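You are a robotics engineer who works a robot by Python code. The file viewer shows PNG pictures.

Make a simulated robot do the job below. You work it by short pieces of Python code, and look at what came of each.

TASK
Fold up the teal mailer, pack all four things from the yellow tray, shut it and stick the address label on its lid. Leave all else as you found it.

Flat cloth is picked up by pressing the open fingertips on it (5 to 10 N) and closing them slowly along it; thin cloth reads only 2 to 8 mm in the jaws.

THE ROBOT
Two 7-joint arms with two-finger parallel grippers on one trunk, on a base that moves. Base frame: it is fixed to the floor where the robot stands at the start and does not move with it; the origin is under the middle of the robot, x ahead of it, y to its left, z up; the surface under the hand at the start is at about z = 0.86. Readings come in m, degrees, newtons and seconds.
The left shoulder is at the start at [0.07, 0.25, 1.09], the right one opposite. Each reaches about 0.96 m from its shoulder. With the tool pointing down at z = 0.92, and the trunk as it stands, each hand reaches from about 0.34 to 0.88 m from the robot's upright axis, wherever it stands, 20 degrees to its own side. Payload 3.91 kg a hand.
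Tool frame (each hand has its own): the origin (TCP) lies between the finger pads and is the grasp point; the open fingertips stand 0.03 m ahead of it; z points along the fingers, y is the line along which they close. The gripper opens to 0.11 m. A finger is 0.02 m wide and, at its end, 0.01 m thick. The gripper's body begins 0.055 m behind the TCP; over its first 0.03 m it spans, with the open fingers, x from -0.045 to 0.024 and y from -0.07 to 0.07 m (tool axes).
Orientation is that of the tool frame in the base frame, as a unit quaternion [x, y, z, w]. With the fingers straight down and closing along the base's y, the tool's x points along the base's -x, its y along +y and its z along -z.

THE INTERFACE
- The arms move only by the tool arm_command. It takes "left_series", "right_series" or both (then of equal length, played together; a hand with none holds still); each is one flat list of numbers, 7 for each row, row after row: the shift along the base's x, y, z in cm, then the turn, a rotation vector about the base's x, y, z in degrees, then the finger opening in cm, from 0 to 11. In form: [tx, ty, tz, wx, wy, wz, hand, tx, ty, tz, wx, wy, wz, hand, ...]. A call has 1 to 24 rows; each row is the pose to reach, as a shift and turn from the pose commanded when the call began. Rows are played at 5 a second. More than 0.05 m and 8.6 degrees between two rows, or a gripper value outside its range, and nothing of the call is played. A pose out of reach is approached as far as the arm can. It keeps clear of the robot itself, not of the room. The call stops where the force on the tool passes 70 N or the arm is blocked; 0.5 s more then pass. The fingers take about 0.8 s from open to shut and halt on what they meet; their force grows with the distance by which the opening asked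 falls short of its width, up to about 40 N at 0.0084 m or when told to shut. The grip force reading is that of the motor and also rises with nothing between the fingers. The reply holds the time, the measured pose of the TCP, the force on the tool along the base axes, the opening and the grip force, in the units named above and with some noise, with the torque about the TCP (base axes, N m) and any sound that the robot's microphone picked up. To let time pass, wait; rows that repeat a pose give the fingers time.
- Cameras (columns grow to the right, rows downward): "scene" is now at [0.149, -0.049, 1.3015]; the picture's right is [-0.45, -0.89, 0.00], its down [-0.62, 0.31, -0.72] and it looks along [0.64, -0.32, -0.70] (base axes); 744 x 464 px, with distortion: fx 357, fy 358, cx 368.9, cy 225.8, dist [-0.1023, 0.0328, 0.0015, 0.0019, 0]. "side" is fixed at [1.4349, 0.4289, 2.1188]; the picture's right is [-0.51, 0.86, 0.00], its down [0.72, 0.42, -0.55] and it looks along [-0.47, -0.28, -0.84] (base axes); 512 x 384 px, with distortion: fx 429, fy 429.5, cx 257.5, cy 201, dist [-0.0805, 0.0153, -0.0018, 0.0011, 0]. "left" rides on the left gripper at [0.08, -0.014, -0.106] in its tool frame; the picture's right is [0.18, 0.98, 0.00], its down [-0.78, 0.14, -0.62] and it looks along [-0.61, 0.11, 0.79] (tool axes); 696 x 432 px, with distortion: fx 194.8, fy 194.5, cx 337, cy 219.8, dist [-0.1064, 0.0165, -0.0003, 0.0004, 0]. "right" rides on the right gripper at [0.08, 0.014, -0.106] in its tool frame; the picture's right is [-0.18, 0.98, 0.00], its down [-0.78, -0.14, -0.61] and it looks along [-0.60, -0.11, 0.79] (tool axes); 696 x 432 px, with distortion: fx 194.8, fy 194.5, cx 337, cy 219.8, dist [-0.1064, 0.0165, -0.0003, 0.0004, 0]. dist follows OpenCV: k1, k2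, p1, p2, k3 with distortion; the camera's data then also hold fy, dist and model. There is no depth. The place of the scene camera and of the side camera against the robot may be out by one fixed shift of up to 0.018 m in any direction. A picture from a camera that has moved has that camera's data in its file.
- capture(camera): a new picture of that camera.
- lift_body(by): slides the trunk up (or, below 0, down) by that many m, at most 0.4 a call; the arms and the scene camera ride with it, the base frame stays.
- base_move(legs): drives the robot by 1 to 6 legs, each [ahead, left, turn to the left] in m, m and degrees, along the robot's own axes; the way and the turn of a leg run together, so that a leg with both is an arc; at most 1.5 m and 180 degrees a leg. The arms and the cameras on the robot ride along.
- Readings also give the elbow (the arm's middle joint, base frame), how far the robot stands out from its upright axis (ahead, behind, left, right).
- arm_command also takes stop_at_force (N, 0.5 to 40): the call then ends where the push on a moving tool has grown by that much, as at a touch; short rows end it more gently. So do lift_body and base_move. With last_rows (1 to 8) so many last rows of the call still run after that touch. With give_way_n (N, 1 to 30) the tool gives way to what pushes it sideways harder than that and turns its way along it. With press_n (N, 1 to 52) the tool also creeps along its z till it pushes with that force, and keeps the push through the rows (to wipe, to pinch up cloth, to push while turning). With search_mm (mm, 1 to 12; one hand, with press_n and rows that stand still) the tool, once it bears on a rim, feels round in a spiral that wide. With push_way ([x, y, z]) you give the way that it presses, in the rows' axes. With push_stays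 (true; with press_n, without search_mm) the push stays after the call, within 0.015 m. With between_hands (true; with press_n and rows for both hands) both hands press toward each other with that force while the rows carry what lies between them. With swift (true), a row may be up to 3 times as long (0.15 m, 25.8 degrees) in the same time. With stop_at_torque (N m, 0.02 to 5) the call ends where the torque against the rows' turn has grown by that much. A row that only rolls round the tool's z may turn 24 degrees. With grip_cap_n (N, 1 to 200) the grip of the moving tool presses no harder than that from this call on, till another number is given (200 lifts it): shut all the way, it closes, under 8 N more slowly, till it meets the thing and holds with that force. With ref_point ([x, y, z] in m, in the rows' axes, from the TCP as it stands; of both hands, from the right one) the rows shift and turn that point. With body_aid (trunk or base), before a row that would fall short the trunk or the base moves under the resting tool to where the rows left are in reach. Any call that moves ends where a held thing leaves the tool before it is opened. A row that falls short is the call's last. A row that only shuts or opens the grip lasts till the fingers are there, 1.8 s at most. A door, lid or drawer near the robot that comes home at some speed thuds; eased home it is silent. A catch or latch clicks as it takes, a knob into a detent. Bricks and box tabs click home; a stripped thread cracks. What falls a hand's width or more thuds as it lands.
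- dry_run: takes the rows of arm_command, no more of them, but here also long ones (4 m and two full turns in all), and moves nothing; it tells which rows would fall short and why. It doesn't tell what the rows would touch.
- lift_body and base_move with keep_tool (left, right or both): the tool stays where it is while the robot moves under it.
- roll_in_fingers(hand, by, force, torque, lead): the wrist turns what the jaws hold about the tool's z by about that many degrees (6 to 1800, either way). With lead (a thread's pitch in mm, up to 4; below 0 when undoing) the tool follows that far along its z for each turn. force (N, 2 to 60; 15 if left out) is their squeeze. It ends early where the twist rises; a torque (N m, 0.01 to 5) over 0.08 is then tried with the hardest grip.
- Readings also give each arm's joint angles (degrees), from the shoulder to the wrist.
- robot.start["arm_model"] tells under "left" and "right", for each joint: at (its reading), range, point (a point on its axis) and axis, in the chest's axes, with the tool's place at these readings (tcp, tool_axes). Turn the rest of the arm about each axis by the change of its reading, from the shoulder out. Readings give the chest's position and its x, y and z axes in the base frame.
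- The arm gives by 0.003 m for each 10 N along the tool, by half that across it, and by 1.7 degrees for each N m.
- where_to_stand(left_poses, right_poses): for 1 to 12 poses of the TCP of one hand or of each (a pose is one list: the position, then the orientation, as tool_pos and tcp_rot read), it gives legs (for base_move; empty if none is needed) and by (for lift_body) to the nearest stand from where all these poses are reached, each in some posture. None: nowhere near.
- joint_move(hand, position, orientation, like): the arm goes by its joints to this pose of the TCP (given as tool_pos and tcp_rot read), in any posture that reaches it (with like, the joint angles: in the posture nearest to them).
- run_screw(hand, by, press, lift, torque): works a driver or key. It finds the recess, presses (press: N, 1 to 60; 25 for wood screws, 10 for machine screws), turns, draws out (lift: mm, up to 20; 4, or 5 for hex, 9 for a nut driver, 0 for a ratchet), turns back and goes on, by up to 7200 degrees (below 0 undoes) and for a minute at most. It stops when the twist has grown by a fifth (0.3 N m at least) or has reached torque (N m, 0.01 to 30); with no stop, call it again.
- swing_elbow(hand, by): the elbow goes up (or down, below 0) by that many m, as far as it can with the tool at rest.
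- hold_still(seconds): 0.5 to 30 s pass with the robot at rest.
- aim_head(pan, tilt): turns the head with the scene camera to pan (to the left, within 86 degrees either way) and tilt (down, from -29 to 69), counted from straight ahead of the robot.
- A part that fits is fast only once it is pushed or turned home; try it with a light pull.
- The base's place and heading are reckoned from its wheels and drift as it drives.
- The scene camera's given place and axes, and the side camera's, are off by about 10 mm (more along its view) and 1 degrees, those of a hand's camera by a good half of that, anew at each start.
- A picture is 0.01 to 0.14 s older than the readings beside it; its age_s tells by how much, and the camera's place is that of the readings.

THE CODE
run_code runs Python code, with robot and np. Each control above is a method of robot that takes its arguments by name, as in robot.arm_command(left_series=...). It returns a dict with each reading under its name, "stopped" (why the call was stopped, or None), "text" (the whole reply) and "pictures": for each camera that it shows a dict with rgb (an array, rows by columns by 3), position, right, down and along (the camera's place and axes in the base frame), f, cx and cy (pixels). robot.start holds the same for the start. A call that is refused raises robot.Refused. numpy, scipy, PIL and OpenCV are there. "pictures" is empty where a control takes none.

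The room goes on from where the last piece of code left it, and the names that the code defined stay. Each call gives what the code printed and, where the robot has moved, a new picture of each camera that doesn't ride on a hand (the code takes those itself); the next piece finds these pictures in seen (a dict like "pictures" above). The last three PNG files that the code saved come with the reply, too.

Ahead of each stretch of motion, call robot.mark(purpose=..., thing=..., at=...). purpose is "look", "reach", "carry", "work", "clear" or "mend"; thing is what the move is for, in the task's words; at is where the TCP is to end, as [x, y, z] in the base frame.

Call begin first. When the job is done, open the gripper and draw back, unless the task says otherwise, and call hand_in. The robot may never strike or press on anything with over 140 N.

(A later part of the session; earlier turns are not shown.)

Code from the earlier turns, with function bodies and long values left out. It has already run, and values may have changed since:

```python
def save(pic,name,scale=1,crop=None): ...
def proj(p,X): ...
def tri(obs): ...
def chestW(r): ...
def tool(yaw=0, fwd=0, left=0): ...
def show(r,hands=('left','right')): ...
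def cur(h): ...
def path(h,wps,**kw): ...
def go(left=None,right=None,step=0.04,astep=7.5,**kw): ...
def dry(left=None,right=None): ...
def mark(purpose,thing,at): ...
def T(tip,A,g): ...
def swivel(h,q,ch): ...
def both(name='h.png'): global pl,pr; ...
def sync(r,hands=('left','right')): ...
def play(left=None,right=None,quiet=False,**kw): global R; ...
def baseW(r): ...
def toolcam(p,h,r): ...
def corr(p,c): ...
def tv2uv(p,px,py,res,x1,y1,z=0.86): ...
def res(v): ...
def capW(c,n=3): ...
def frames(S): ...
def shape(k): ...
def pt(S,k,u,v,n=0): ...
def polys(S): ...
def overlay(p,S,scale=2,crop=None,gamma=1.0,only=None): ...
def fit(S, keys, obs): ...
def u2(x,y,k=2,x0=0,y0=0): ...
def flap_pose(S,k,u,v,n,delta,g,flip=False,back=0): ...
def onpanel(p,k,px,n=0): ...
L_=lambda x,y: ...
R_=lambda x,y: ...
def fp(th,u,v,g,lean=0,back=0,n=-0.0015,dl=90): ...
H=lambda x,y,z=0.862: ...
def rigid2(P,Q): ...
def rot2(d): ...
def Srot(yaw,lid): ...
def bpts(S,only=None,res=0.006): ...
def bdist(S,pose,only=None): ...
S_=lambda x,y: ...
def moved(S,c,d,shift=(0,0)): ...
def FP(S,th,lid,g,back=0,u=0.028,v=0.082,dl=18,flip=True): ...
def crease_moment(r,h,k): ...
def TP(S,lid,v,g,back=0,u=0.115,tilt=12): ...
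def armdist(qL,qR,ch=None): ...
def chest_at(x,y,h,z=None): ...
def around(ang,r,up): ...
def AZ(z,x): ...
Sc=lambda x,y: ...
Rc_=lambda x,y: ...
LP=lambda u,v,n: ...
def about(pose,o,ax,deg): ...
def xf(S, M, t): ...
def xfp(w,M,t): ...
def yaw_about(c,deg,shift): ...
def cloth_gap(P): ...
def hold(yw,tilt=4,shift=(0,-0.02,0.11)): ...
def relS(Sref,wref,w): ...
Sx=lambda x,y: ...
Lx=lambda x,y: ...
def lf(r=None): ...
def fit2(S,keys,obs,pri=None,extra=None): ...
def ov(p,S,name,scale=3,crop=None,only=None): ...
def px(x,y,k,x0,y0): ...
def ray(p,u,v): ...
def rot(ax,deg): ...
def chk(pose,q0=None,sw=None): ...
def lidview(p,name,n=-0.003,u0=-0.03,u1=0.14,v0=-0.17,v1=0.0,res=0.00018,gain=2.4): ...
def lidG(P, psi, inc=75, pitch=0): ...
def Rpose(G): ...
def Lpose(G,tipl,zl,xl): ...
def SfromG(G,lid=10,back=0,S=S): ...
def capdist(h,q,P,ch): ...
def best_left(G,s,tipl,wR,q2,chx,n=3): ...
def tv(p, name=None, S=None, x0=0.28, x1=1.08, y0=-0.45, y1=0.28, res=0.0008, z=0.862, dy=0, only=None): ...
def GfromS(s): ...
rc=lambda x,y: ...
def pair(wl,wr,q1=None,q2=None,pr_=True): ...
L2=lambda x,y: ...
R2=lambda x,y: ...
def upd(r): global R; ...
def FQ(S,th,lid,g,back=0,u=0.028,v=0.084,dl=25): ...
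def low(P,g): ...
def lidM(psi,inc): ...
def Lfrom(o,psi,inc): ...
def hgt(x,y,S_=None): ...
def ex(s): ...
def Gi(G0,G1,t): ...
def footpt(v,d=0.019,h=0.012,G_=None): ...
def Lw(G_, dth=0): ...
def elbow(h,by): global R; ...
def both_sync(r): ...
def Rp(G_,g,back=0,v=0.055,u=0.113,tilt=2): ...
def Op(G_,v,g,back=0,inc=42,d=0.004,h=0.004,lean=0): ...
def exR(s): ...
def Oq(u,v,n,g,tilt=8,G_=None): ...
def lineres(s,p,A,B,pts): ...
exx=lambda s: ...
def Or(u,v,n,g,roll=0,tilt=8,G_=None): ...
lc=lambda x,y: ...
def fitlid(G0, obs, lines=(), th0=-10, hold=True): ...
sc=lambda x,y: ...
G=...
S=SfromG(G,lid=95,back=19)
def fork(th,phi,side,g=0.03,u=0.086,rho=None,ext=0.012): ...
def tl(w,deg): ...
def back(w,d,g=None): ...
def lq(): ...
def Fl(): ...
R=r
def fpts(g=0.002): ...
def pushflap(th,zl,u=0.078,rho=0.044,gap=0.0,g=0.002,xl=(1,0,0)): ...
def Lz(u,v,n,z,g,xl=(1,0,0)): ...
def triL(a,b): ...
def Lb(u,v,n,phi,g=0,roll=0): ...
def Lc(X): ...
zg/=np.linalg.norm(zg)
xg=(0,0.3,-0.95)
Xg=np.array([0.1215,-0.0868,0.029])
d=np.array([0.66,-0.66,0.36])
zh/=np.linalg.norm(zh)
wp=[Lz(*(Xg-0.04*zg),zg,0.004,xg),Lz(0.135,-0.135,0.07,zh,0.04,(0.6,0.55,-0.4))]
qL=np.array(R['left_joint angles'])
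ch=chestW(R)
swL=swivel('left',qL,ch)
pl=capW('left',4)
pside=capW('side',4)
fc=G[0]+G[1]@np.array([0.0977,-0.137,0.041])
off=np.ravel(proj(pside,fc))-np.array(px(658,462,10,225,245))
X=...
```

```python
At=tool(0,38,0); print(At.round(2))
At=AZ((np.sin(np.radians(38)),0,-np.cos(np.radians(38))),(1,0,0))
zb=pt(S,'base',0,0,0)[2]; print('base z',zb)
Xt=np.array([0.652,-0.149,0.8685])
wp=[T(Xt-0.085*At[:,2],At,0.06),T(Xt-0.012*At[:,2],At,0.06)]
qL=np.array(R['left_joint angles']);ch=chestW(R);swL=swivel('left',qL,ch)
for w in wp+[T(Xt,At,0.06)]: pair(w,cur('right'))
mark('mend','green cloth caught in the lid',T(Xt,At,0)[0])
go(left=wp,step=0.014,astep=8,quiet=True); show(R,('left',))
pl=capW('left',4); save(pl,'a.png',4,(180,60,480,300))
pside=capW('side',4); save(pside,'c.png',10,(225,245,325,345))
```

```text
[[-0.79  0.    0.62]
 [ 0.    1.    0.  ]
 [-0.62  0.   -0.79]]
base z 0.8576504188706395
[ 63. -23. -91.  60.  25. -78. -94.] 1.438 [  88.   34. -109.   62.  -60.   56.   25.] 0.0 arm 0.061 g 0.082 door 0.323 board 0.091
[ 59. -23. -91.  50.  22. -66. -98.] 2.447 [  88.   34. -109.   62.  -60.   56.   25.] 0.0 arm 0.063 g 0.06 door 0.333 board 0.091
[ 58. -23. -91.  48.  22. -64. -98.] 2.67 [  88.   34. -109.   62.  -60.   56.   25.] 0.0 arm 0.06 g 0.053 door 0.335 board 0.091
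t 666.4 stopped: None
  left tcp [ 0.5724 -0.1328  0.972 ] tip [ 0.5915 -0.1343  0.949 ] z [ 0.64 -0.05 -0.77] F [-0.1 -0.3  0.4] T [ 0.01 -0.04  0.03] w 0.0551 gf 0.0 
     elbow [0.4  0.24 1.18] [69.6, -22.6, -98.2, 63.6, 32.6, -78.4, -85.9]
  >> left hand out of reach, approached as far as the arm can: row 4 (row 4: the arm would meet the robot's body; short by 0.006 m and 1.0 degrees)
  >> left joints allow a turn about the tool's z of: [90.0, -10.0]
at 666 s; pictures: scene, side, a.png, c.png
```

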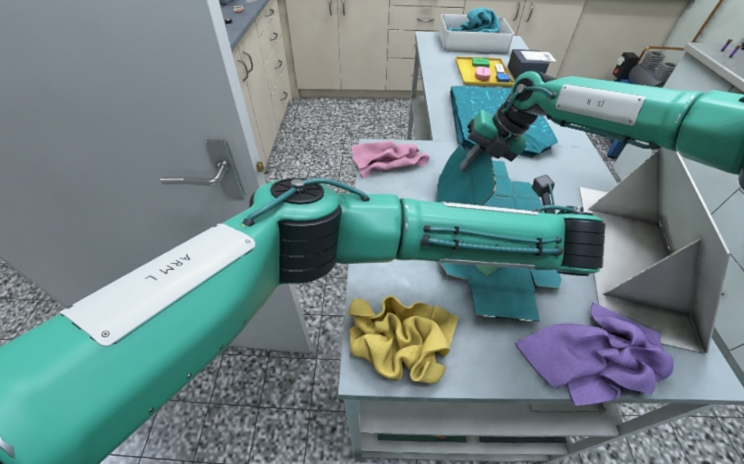

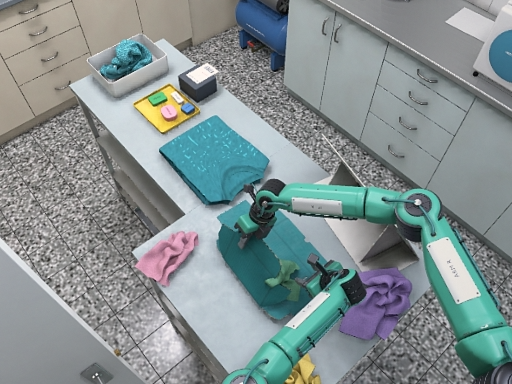

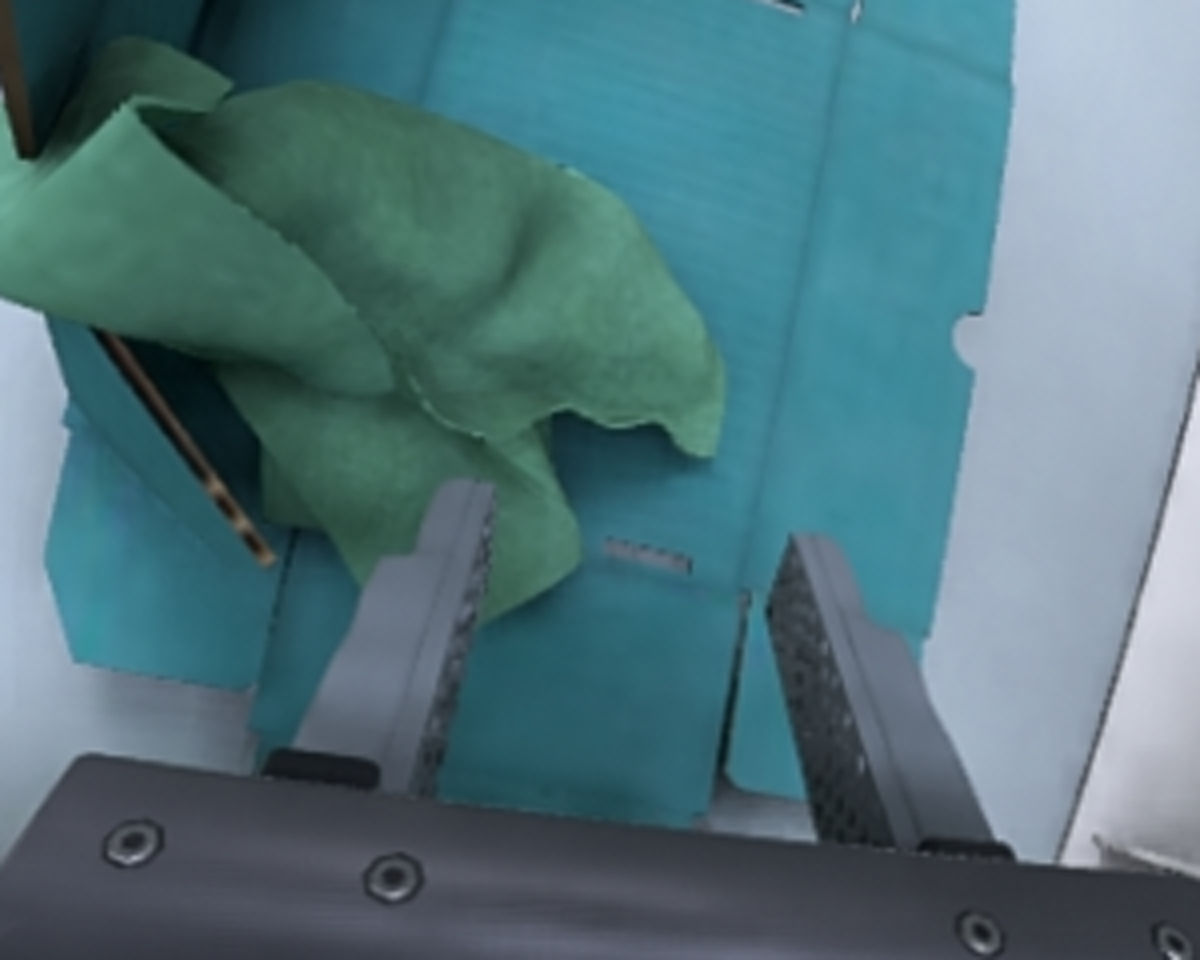

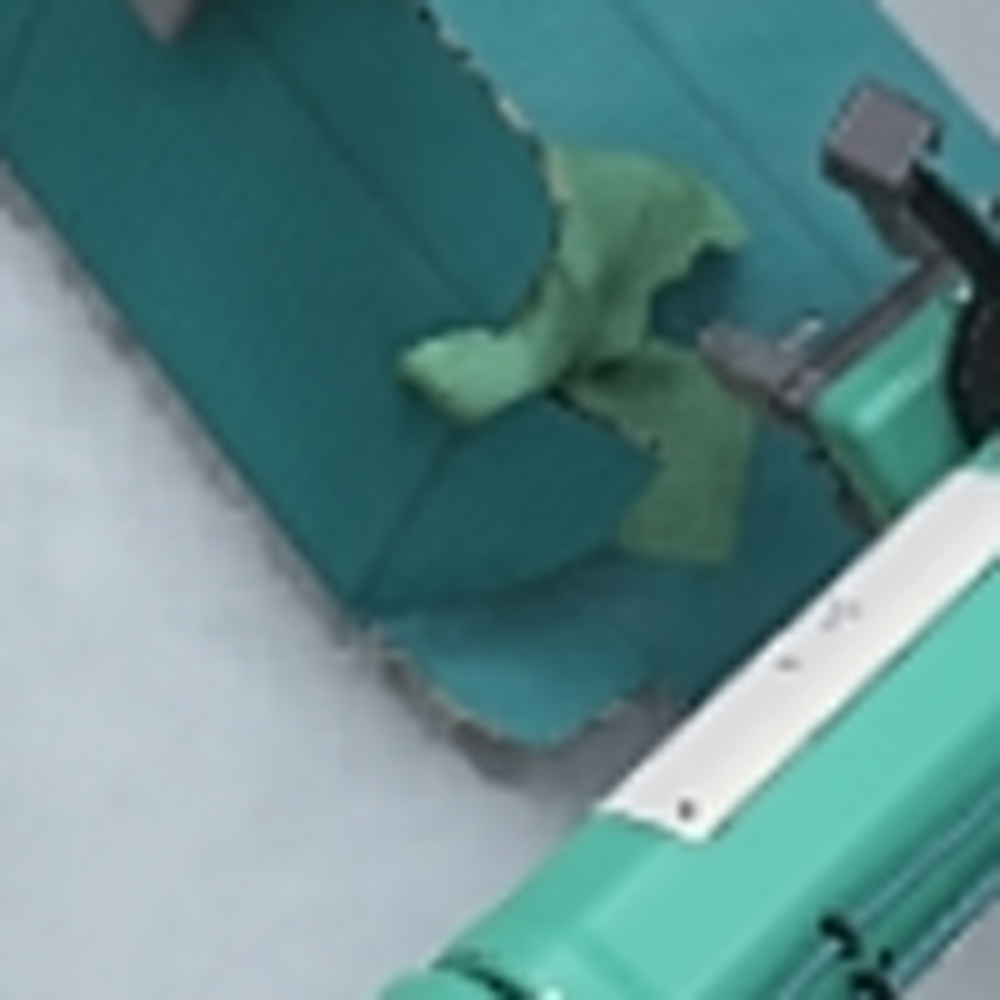

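```python
sync(R,('left',))
def Aq(yaw,pitch,roll):
    y,p_,r_=np.radians([yaw,pitch,roll]); z=np.array([np.cos(p_)*np.cos(y),np.cos(p_)*np.sin(y),-np.sin(p_)]); up=np.array([np.sin(p_)*np.cos(y),np.sin(p_)*np.sin(y),np.cos(p_)]); lft=np.array([-np.sin(y),np.cos(y),0])
    return AZ(z,up*np.cos(r_)+lft*np.sin(r_))   # roll>0: camera goes to the tool's left
At=Aq(-16,46,80); Xt=np.array([0.648,-0.133,0.893])
wp=[T((0.588,-0.122,0.95),Aq(-14,47,25),0.058),T(Xt-0.07*At[:,2],At,0.062),T(Xt,At,0.062)]
qL=np.array(R['left_joint angles']);ch=chestW(R);swL=swivel('left',qL,ch);print(swL)
for w in wp: pair(w,cur('right'))
dry(left=path('left',wp,step=0.02))
```

```text
-9.737179392810358
[ 69. -17. -99.  71.  28. -74. -70.] 0.0 [  88.   34. -109.   62.  -60.   56.   25.] 0.0 arm 0.091 g 0.103 door 0.279 board 0.091
[ 68. -16. -99.  70.  27. -70. -17.] 0.0 [  88.   34. -109.   62.  -60.   56.   25.] 0.0 arm 0.089 g 0.089 door 0.276 board 0.091
[  65.  -21. -100.   52.   27.  -59.  -22.] 0.0 [  88.   34. -109.   62.  -60.   56.   25.] 0.0 arm 0.072 g 0.07 door 0.31 board 0.091
every row is in reach
at 666 s; pictures: scene, side
```

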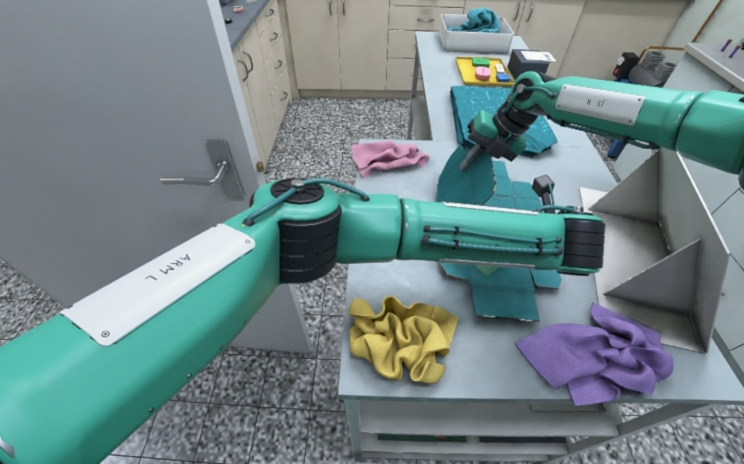

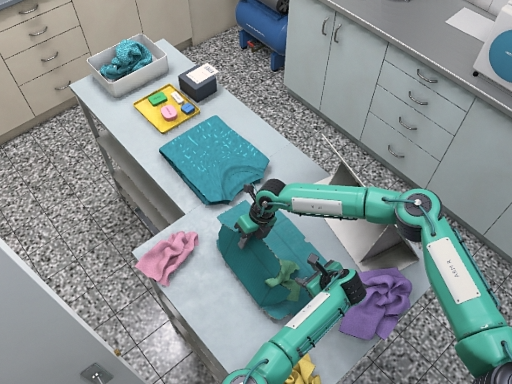

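```python
import inspect
ps=capW('scene',1); save(ps,'a.png',2)
both('b.png')
pd=capW('side',1); save(pd,'c.png',2)
show(R,['left','right'])
```

```text
t 666.4 stopped: None
  left tcp [ 0.5724 -0.1328  0.972 ] tip [ 0.5915 -0.1343  0.949 ] z [ 0.64 -0.05 -0.77] F [-0.1 -0.3  0.4] T [ 0.01 -0.04  0.03] w 0.0551 gf 0.0 
     elbow [0.4  0.24 1.18] [69.6, -22.6, -98.2, 63.6, 32.6, -78.4, -85.9]
  right tcp [ 0.7676 -0.0564  1.0037] tip [ 0.7703 -0.0439  0.9766] z [ 0.09  0.42 -0.9 ] F [-0.3 -0.7  1.9] T [-0.08 -0.09 -0.11] w 0.0021 gf 40.2 
     elbow [ 0.43 -0.3   1.29] [88.5, 34.0, -109.1, 63.0, -59.9, 56.1, 25.9]
  >> left hand out of reach, approached as far as the arm can: row 4 (row 4: the arm would meet the robot's body; short by 0.006 m and 1.0 degrees)
  >> left joints allow a turn about the tool's z of: [90.0, -10.0]
at 666 s; pictures: a.png, b.png, c.png
```

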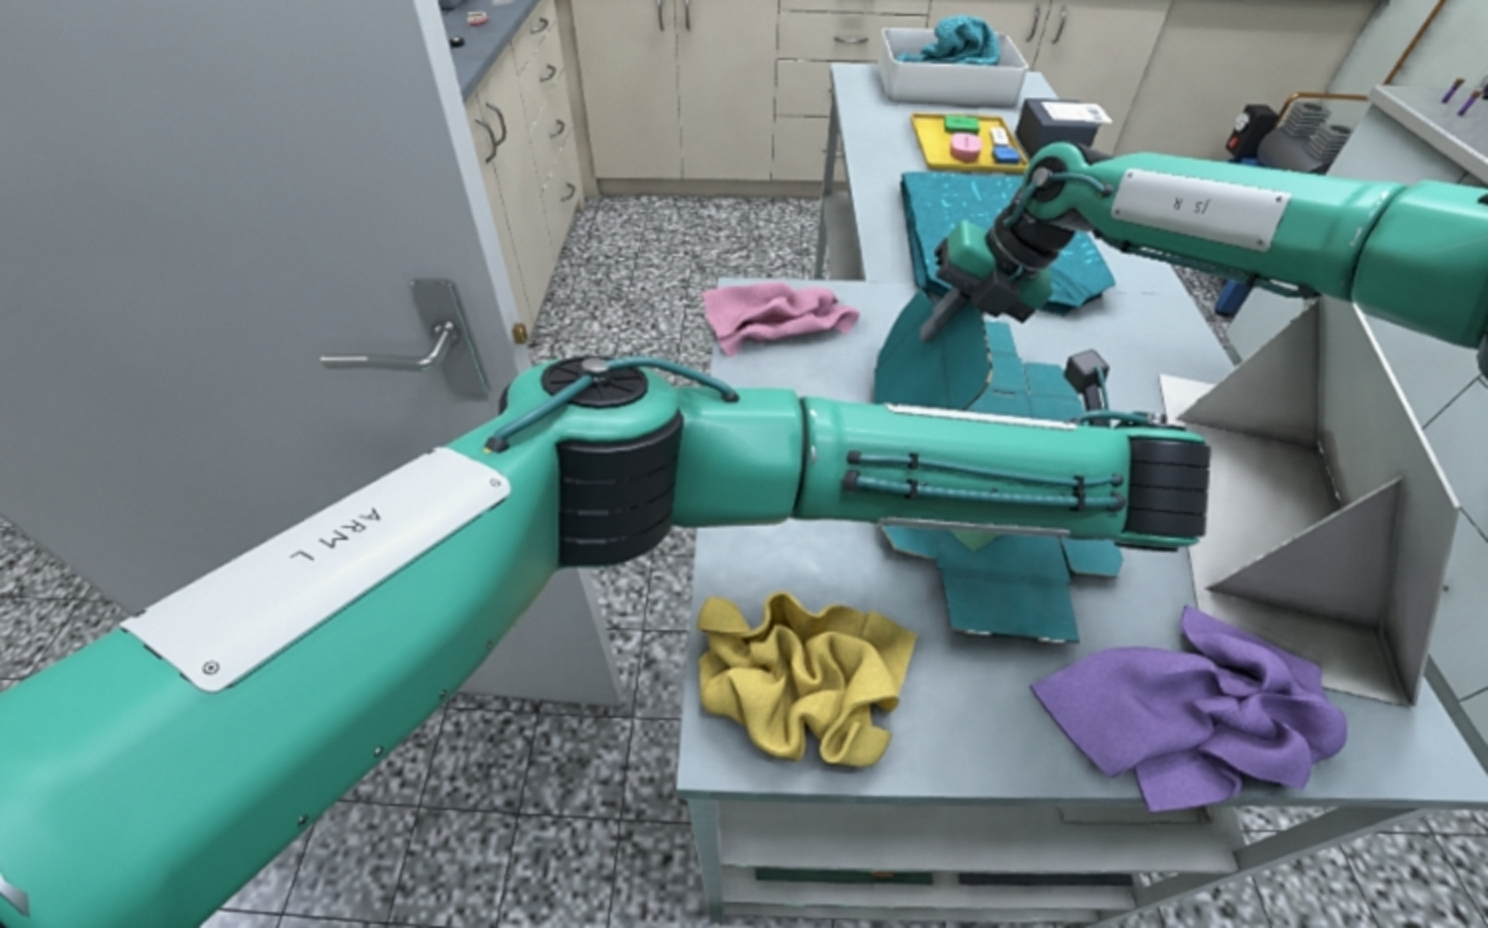

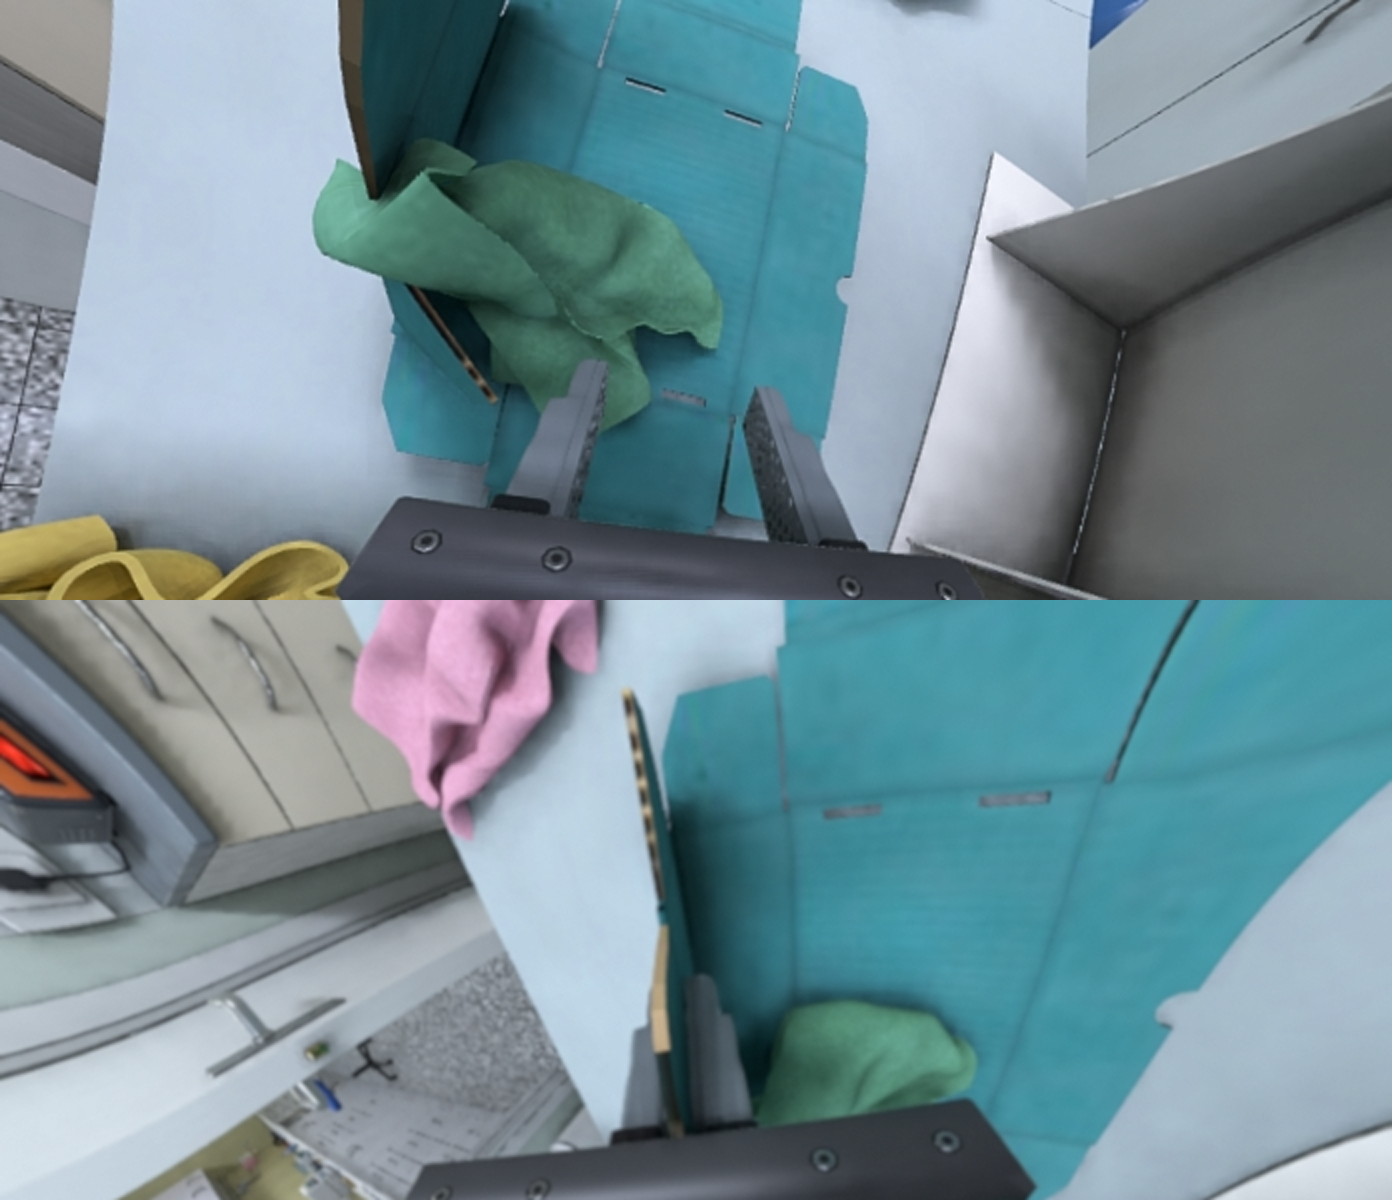

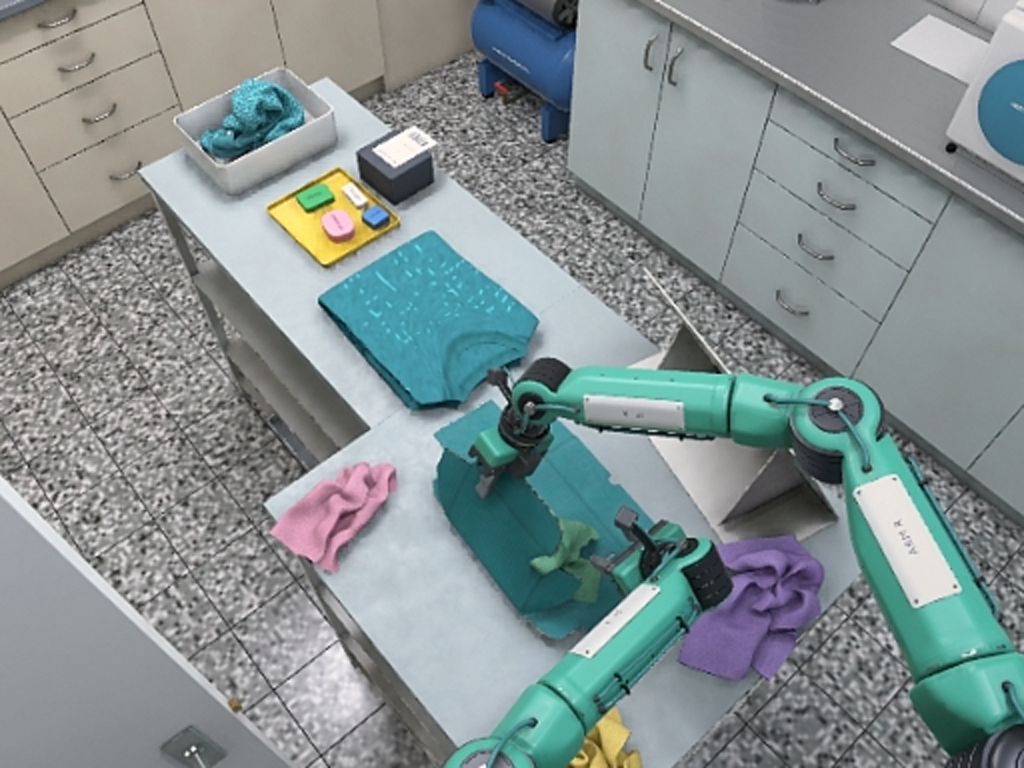

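```python
At=Aq(-16,46,80); Xt=np.array((0.648,-0.133,0.893))
wp=[T((0.588,-0.122,0.95),Aq(-14,47,25),0.058),T(Xt-0.07*At[:,2],At,0.062),T(Xt,At,0.062)]
print(At.round(2))
for w in wp:
    print(bdist(S,w))
mark('reach','green cloth',Xt-0.03*At[:,2])
R=go(left=wp[:2]+[T(Xt-0.045*At[:,2],At,0.062)])
both('b.png')
```

```text
[[ 0.39  0.63  0.67]
 [ 0.91 -0.36 -0.19]
 [ 0.12  0.68 -0.72]]
(0.037, array([ 0.561, -0.02 ,  0.978]))
(0.047, array([ 0.564, -0.111,  0.863]))
(0.002, array([ 0.613, -0.127,  0.86 ]))
t 669.1 stopped: None
  left tcp [ 0.5973 -0.117   0.9487] tip [ 0.6174 -0.1227  0.9272] z [ 0.67 -0.19 -0.72] F [-0.3  0.2 -0.3] T [ 0.02  0.01 -0.02] w 0.0612 gf 0.0 
     elbow [0.38 0.28 1.1 ] [54.9, -16.8, -83.5, 66.2, 11.6, -71.8, -30.8]
  >> left joints allow a turn about the tool's z of: [170.0, -30.0]
at 669 s; pictures: scene, side, b.png
```

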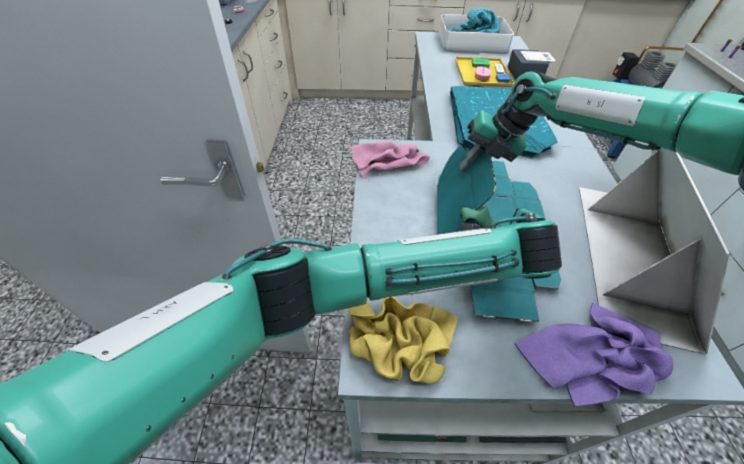

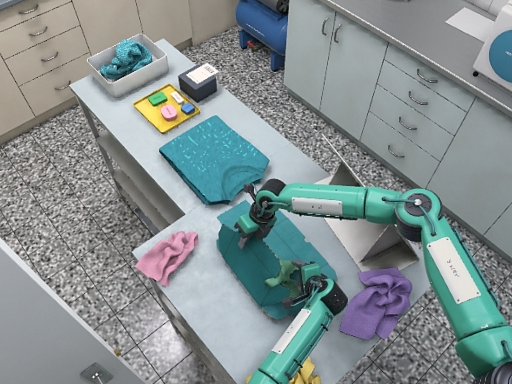

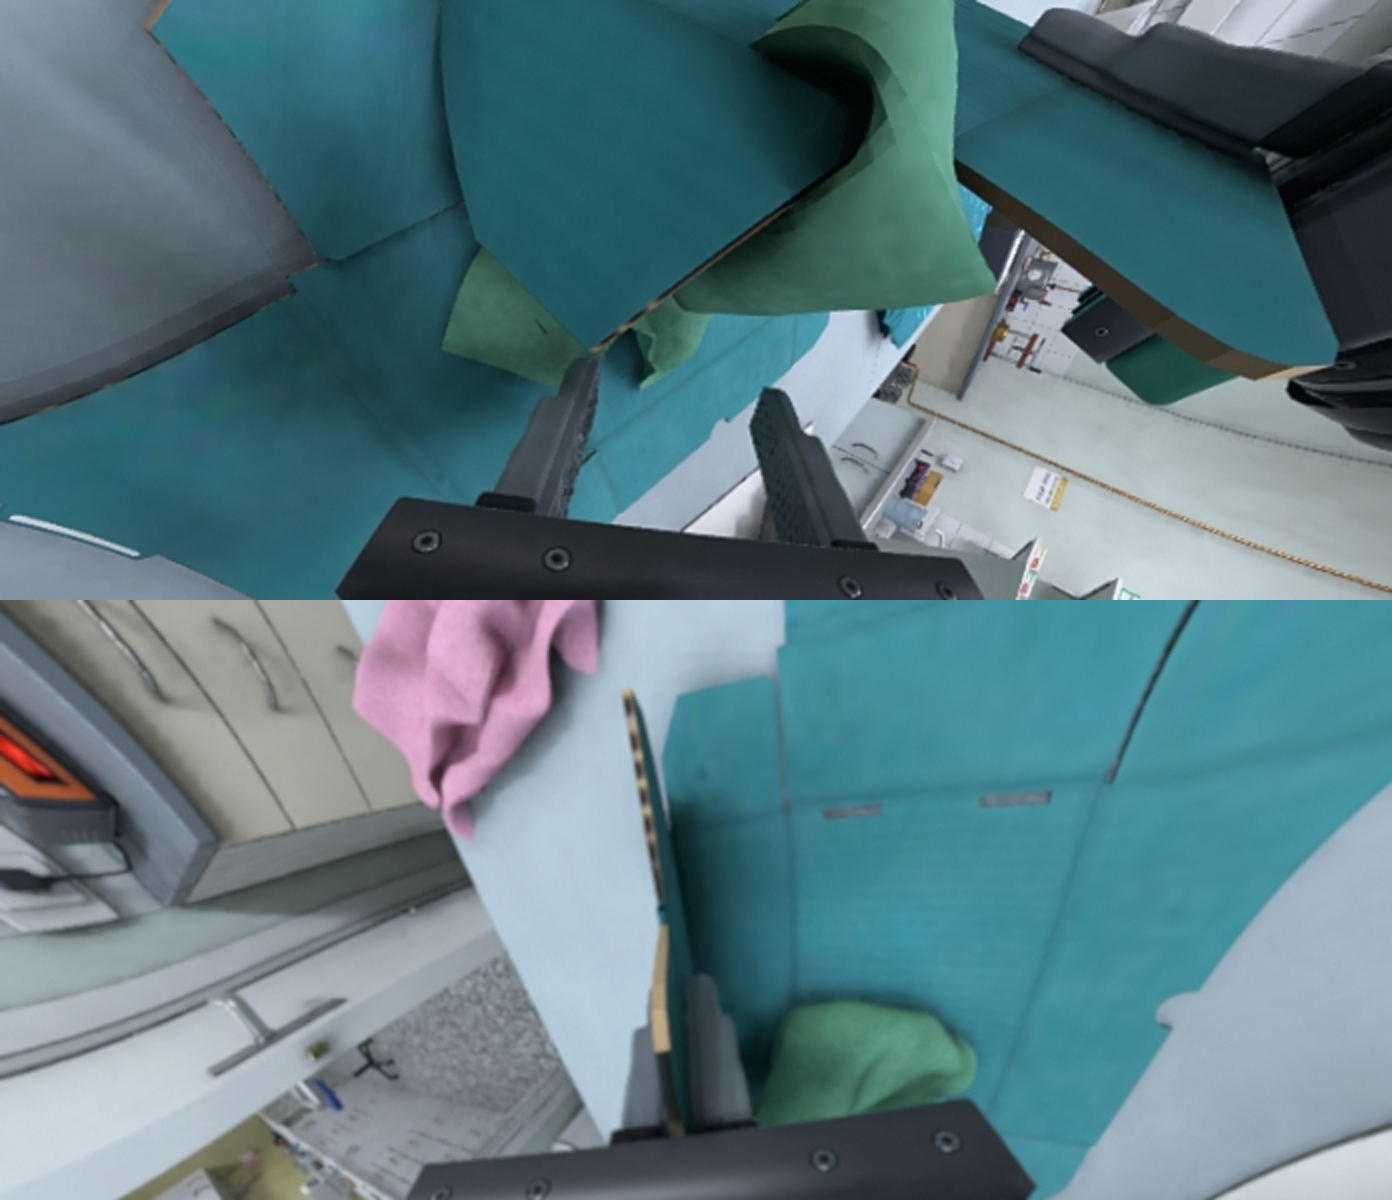

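```python
print(S)
print(list(frames(S).keys()))
S2=dict(S); S2['dustN']=50
for d in [0.045,0.03,0.015,0.0]:
    w=T(Xt-d*At[:,2],At,0.062)
    print(d,[ (k,bdist(S2,w,only=[k])) for k in ['lid','dustN','tuck']])
ov(pl,S2,'o.png',2)
```

```text
{'x': np.float64(0.7070567863830614), 'y': np.float64(-0.1277259958119612), 'yaw': np.float64(-4.40194777540968), 'z': np.float64(0.8576504188706395), 'roll': np.float64(-0.13449496351458753), 'pitch': np.float64(1.2138502242250857), 'front': 0, 'back': 19, 'lid': 95, 'tuck': 0, 'dustN': np.float64(-7.046601857037779), 'dustF': 3.485546429481298, 'eFN': 10.092850213149177, 'eFF': 0, 'eBN': 13.105038941999515, 'eBF': 0, 'sideN': 3.4883204209714482, 'sideF': 0, 'innN': 0, 'innF': 0}
['base', 'front', 'back', 'lid', 'tuck', 'dustN', 'eFN', 'eBN', 'sideN', 'topN', 'innN', 'dustF', 'eFF', 'eBF', 'sideF', 'topF', 'innF']
0.045 [('lid', (0.051, array([ 0.616, -0.041,  0.998]))), ('dustN', (0.029, array([ 0.577, -0.068,  0.957]))), ('tuck', (0.042, array([ 0.624, -0.057,  1.033])))]
0.03 [('lid', (0.036, array([ 0.616, -0.041,  0.998]))), ('dustN', (0.019, array([ 0.577, -0.068,  0.957]))), ('tuck', (0.029, array([ 0.624, -0.055,  1.027])))]
0.015 [('lid', (0.021, array([ 0.616, -0.041,  0.998]))), ('dustN', (0.017, array([ 0.577, -0.068,  0.957]))), ('tuck', (0.018, array([ 0.625, -0.05 ,  1.015])))]
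0.0 [('lid', (0.007, array([ 0.616, -0.041,  0.998]))), ('dustN', (0.011, array([ 0.616, -0.038,  0.991]))), ('tuck', (0.007, array([ 0.625, -0.047,  1.01 ])))]
at 669 s; pictures: o.png
```

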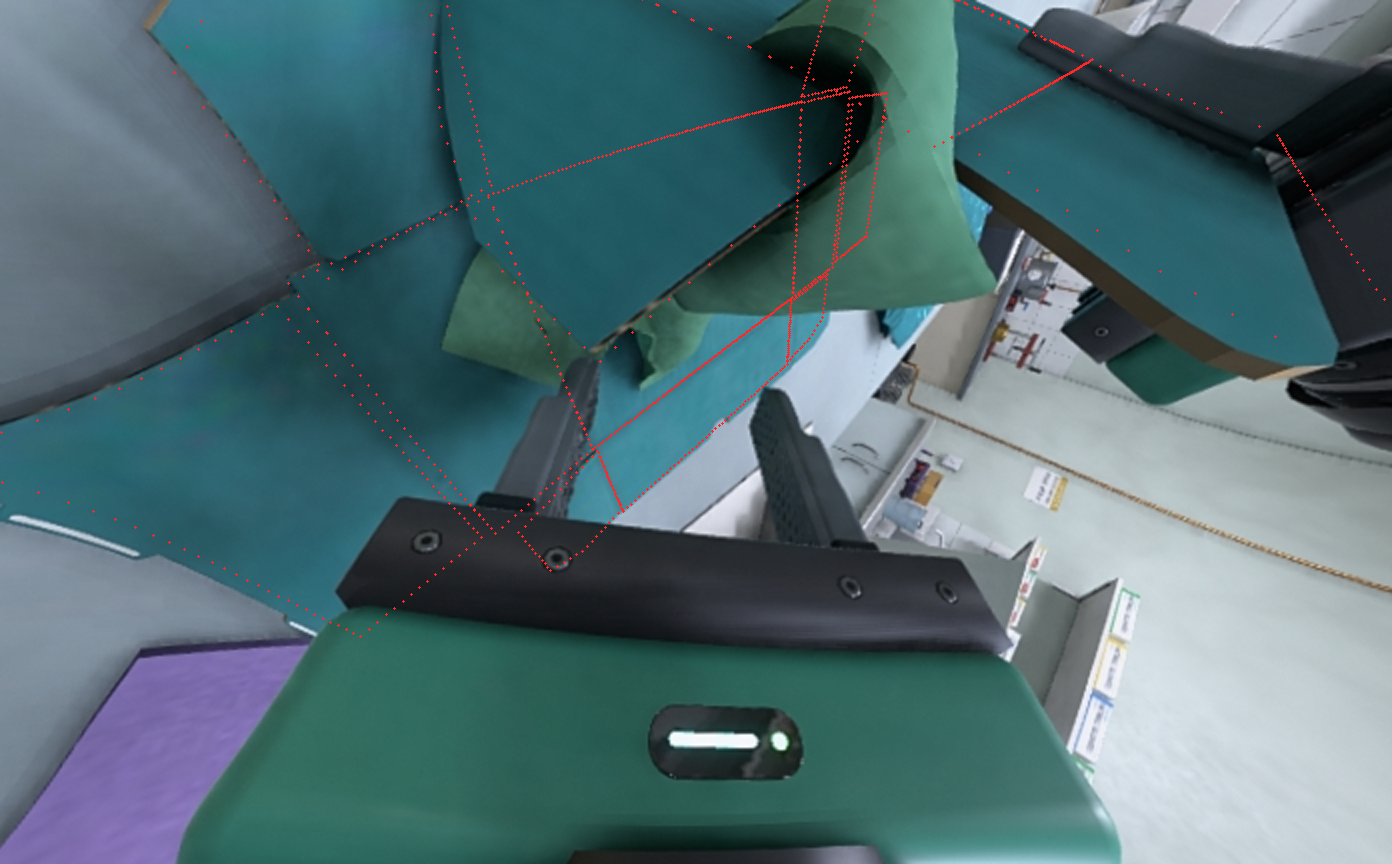

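```python
S['dustN']=50
Xg=Xt-0.003*At[:,2]
R=go(left=[T(Xg,At,0.062)],stop_at_force=5)
if R['stopped']: sync(R)
both('a.png')
if not R['stopped']:
    R=go(left=[T(Xg+np.array([0,0,0.002]),At,0.03),T(Xg+np.array([0,0,0.004]),At,0.0)])
    both('b.png')
```

```text
t 671.7 stopped: None
  left tcp [ 0.6245 -0.1262  0.9169] tip [ 0.6446 -0.1319  0.8954] z [ 0.67 -0.19 -0.72] F [ 0.4 -0.7  2.6] T [-0.01  0.02  0.  ] w 0.0612 gf 0.1 
     elbow [0.38 0.26 1.11] [57.5, -19.9, -88.4, 55.2, 15.6, -63.4, -28.7]
  >> left joints allow a turn about the tool's z of: [160.0, 0.0]
t 673.0 stopped: None
  left tcp [ 0.626  -0.1271  0.9199] tip [ 0.6461 -0.1329  0.8984] z [ 0.67 -0.2  -0.72] F [-0.4  0.9 -0.8] T [ 0.03 -0.01  0.  ] w 0.0001 gf 31.0 
     elbow [0.38 0.26 1.11] [57.8, -19.8, -88.2, 55.4, 16.1, -63.4, -29.4]
  >> left joints allow a turn about the tool's z of: [160.0, 0.0]
at 673 s; pictures: scene, side, a.png, b.png
```

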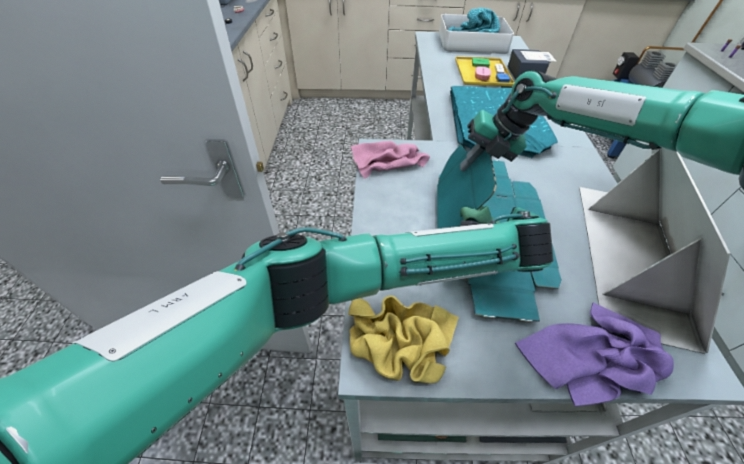

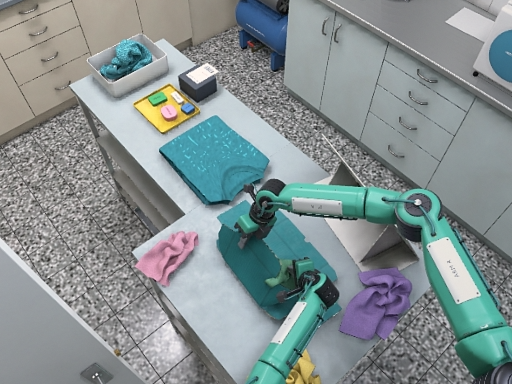

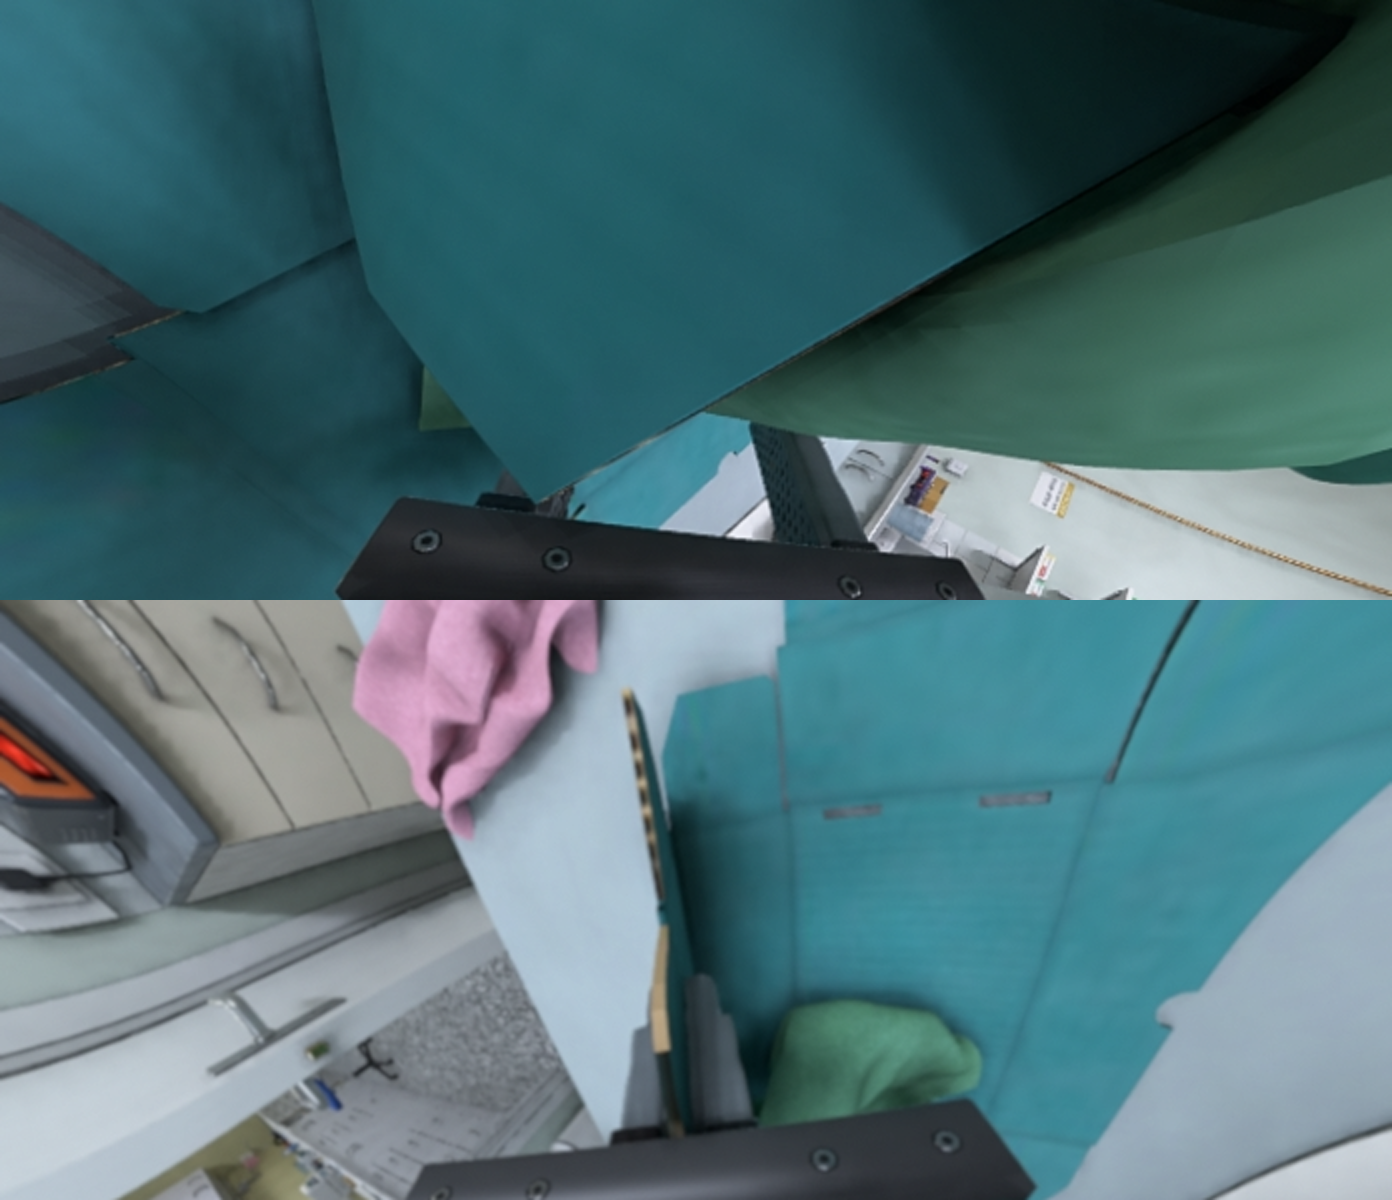

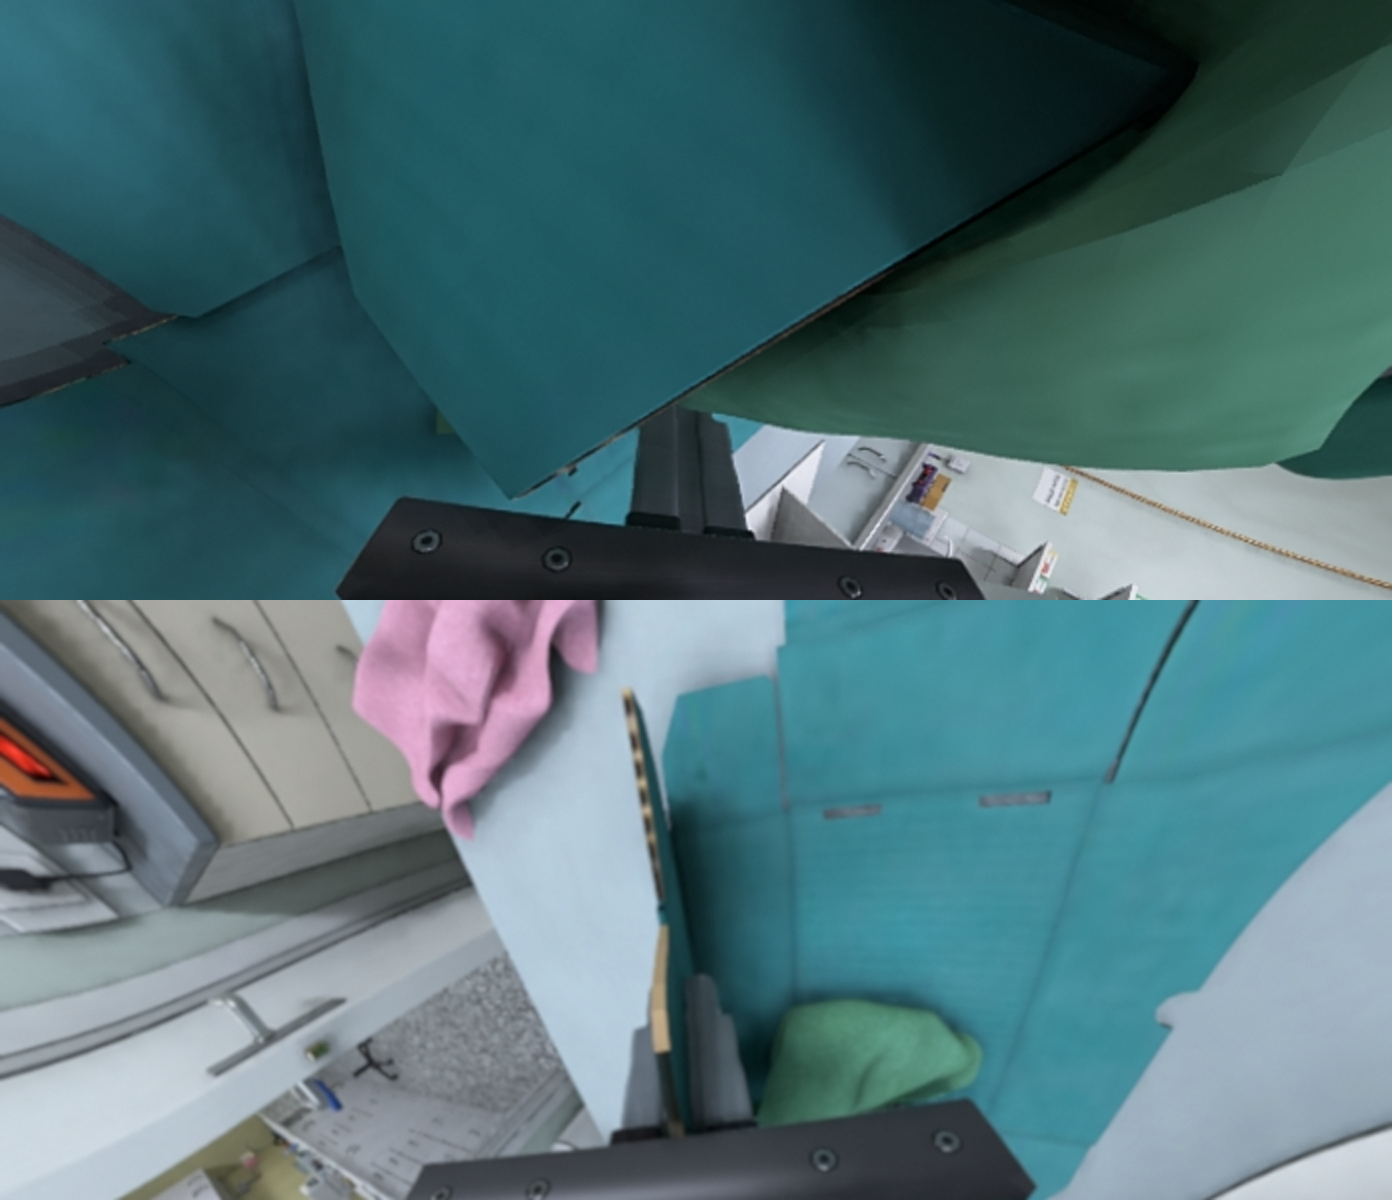

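```python
mark('work','green cloth',Xt-0.06*At[:,2])
R=go(left=[T(Xt-0.03*At[:,2]+np.array([0,-0.002,0.004]),At,0.0),T((0.598,-0.128,0.945),Aq(-16,46,45),0.0)])
both('b.png')
```

```text
t 674.9 stopped: None
  left tcp [ 0.5782 -0.1233  0.9675] tip [ 0.5981 -0.1291  0.9458] z [ 0.66 -0.19 -0.72] F [ 0.8 -0.4 -0.3] T [ 0.01  0.01 -0.04] w 0.0001 gf 30.7 
     elbow [0.41 0.28 1.16] [66.5, -16.9, -96.3, 70.0, 24.8, -72.1, -54.1]
  >> left joints allow a turn about the tool's z of: [130.0, -80.0]
at 675 s; pictures: scene, side, b.png
```

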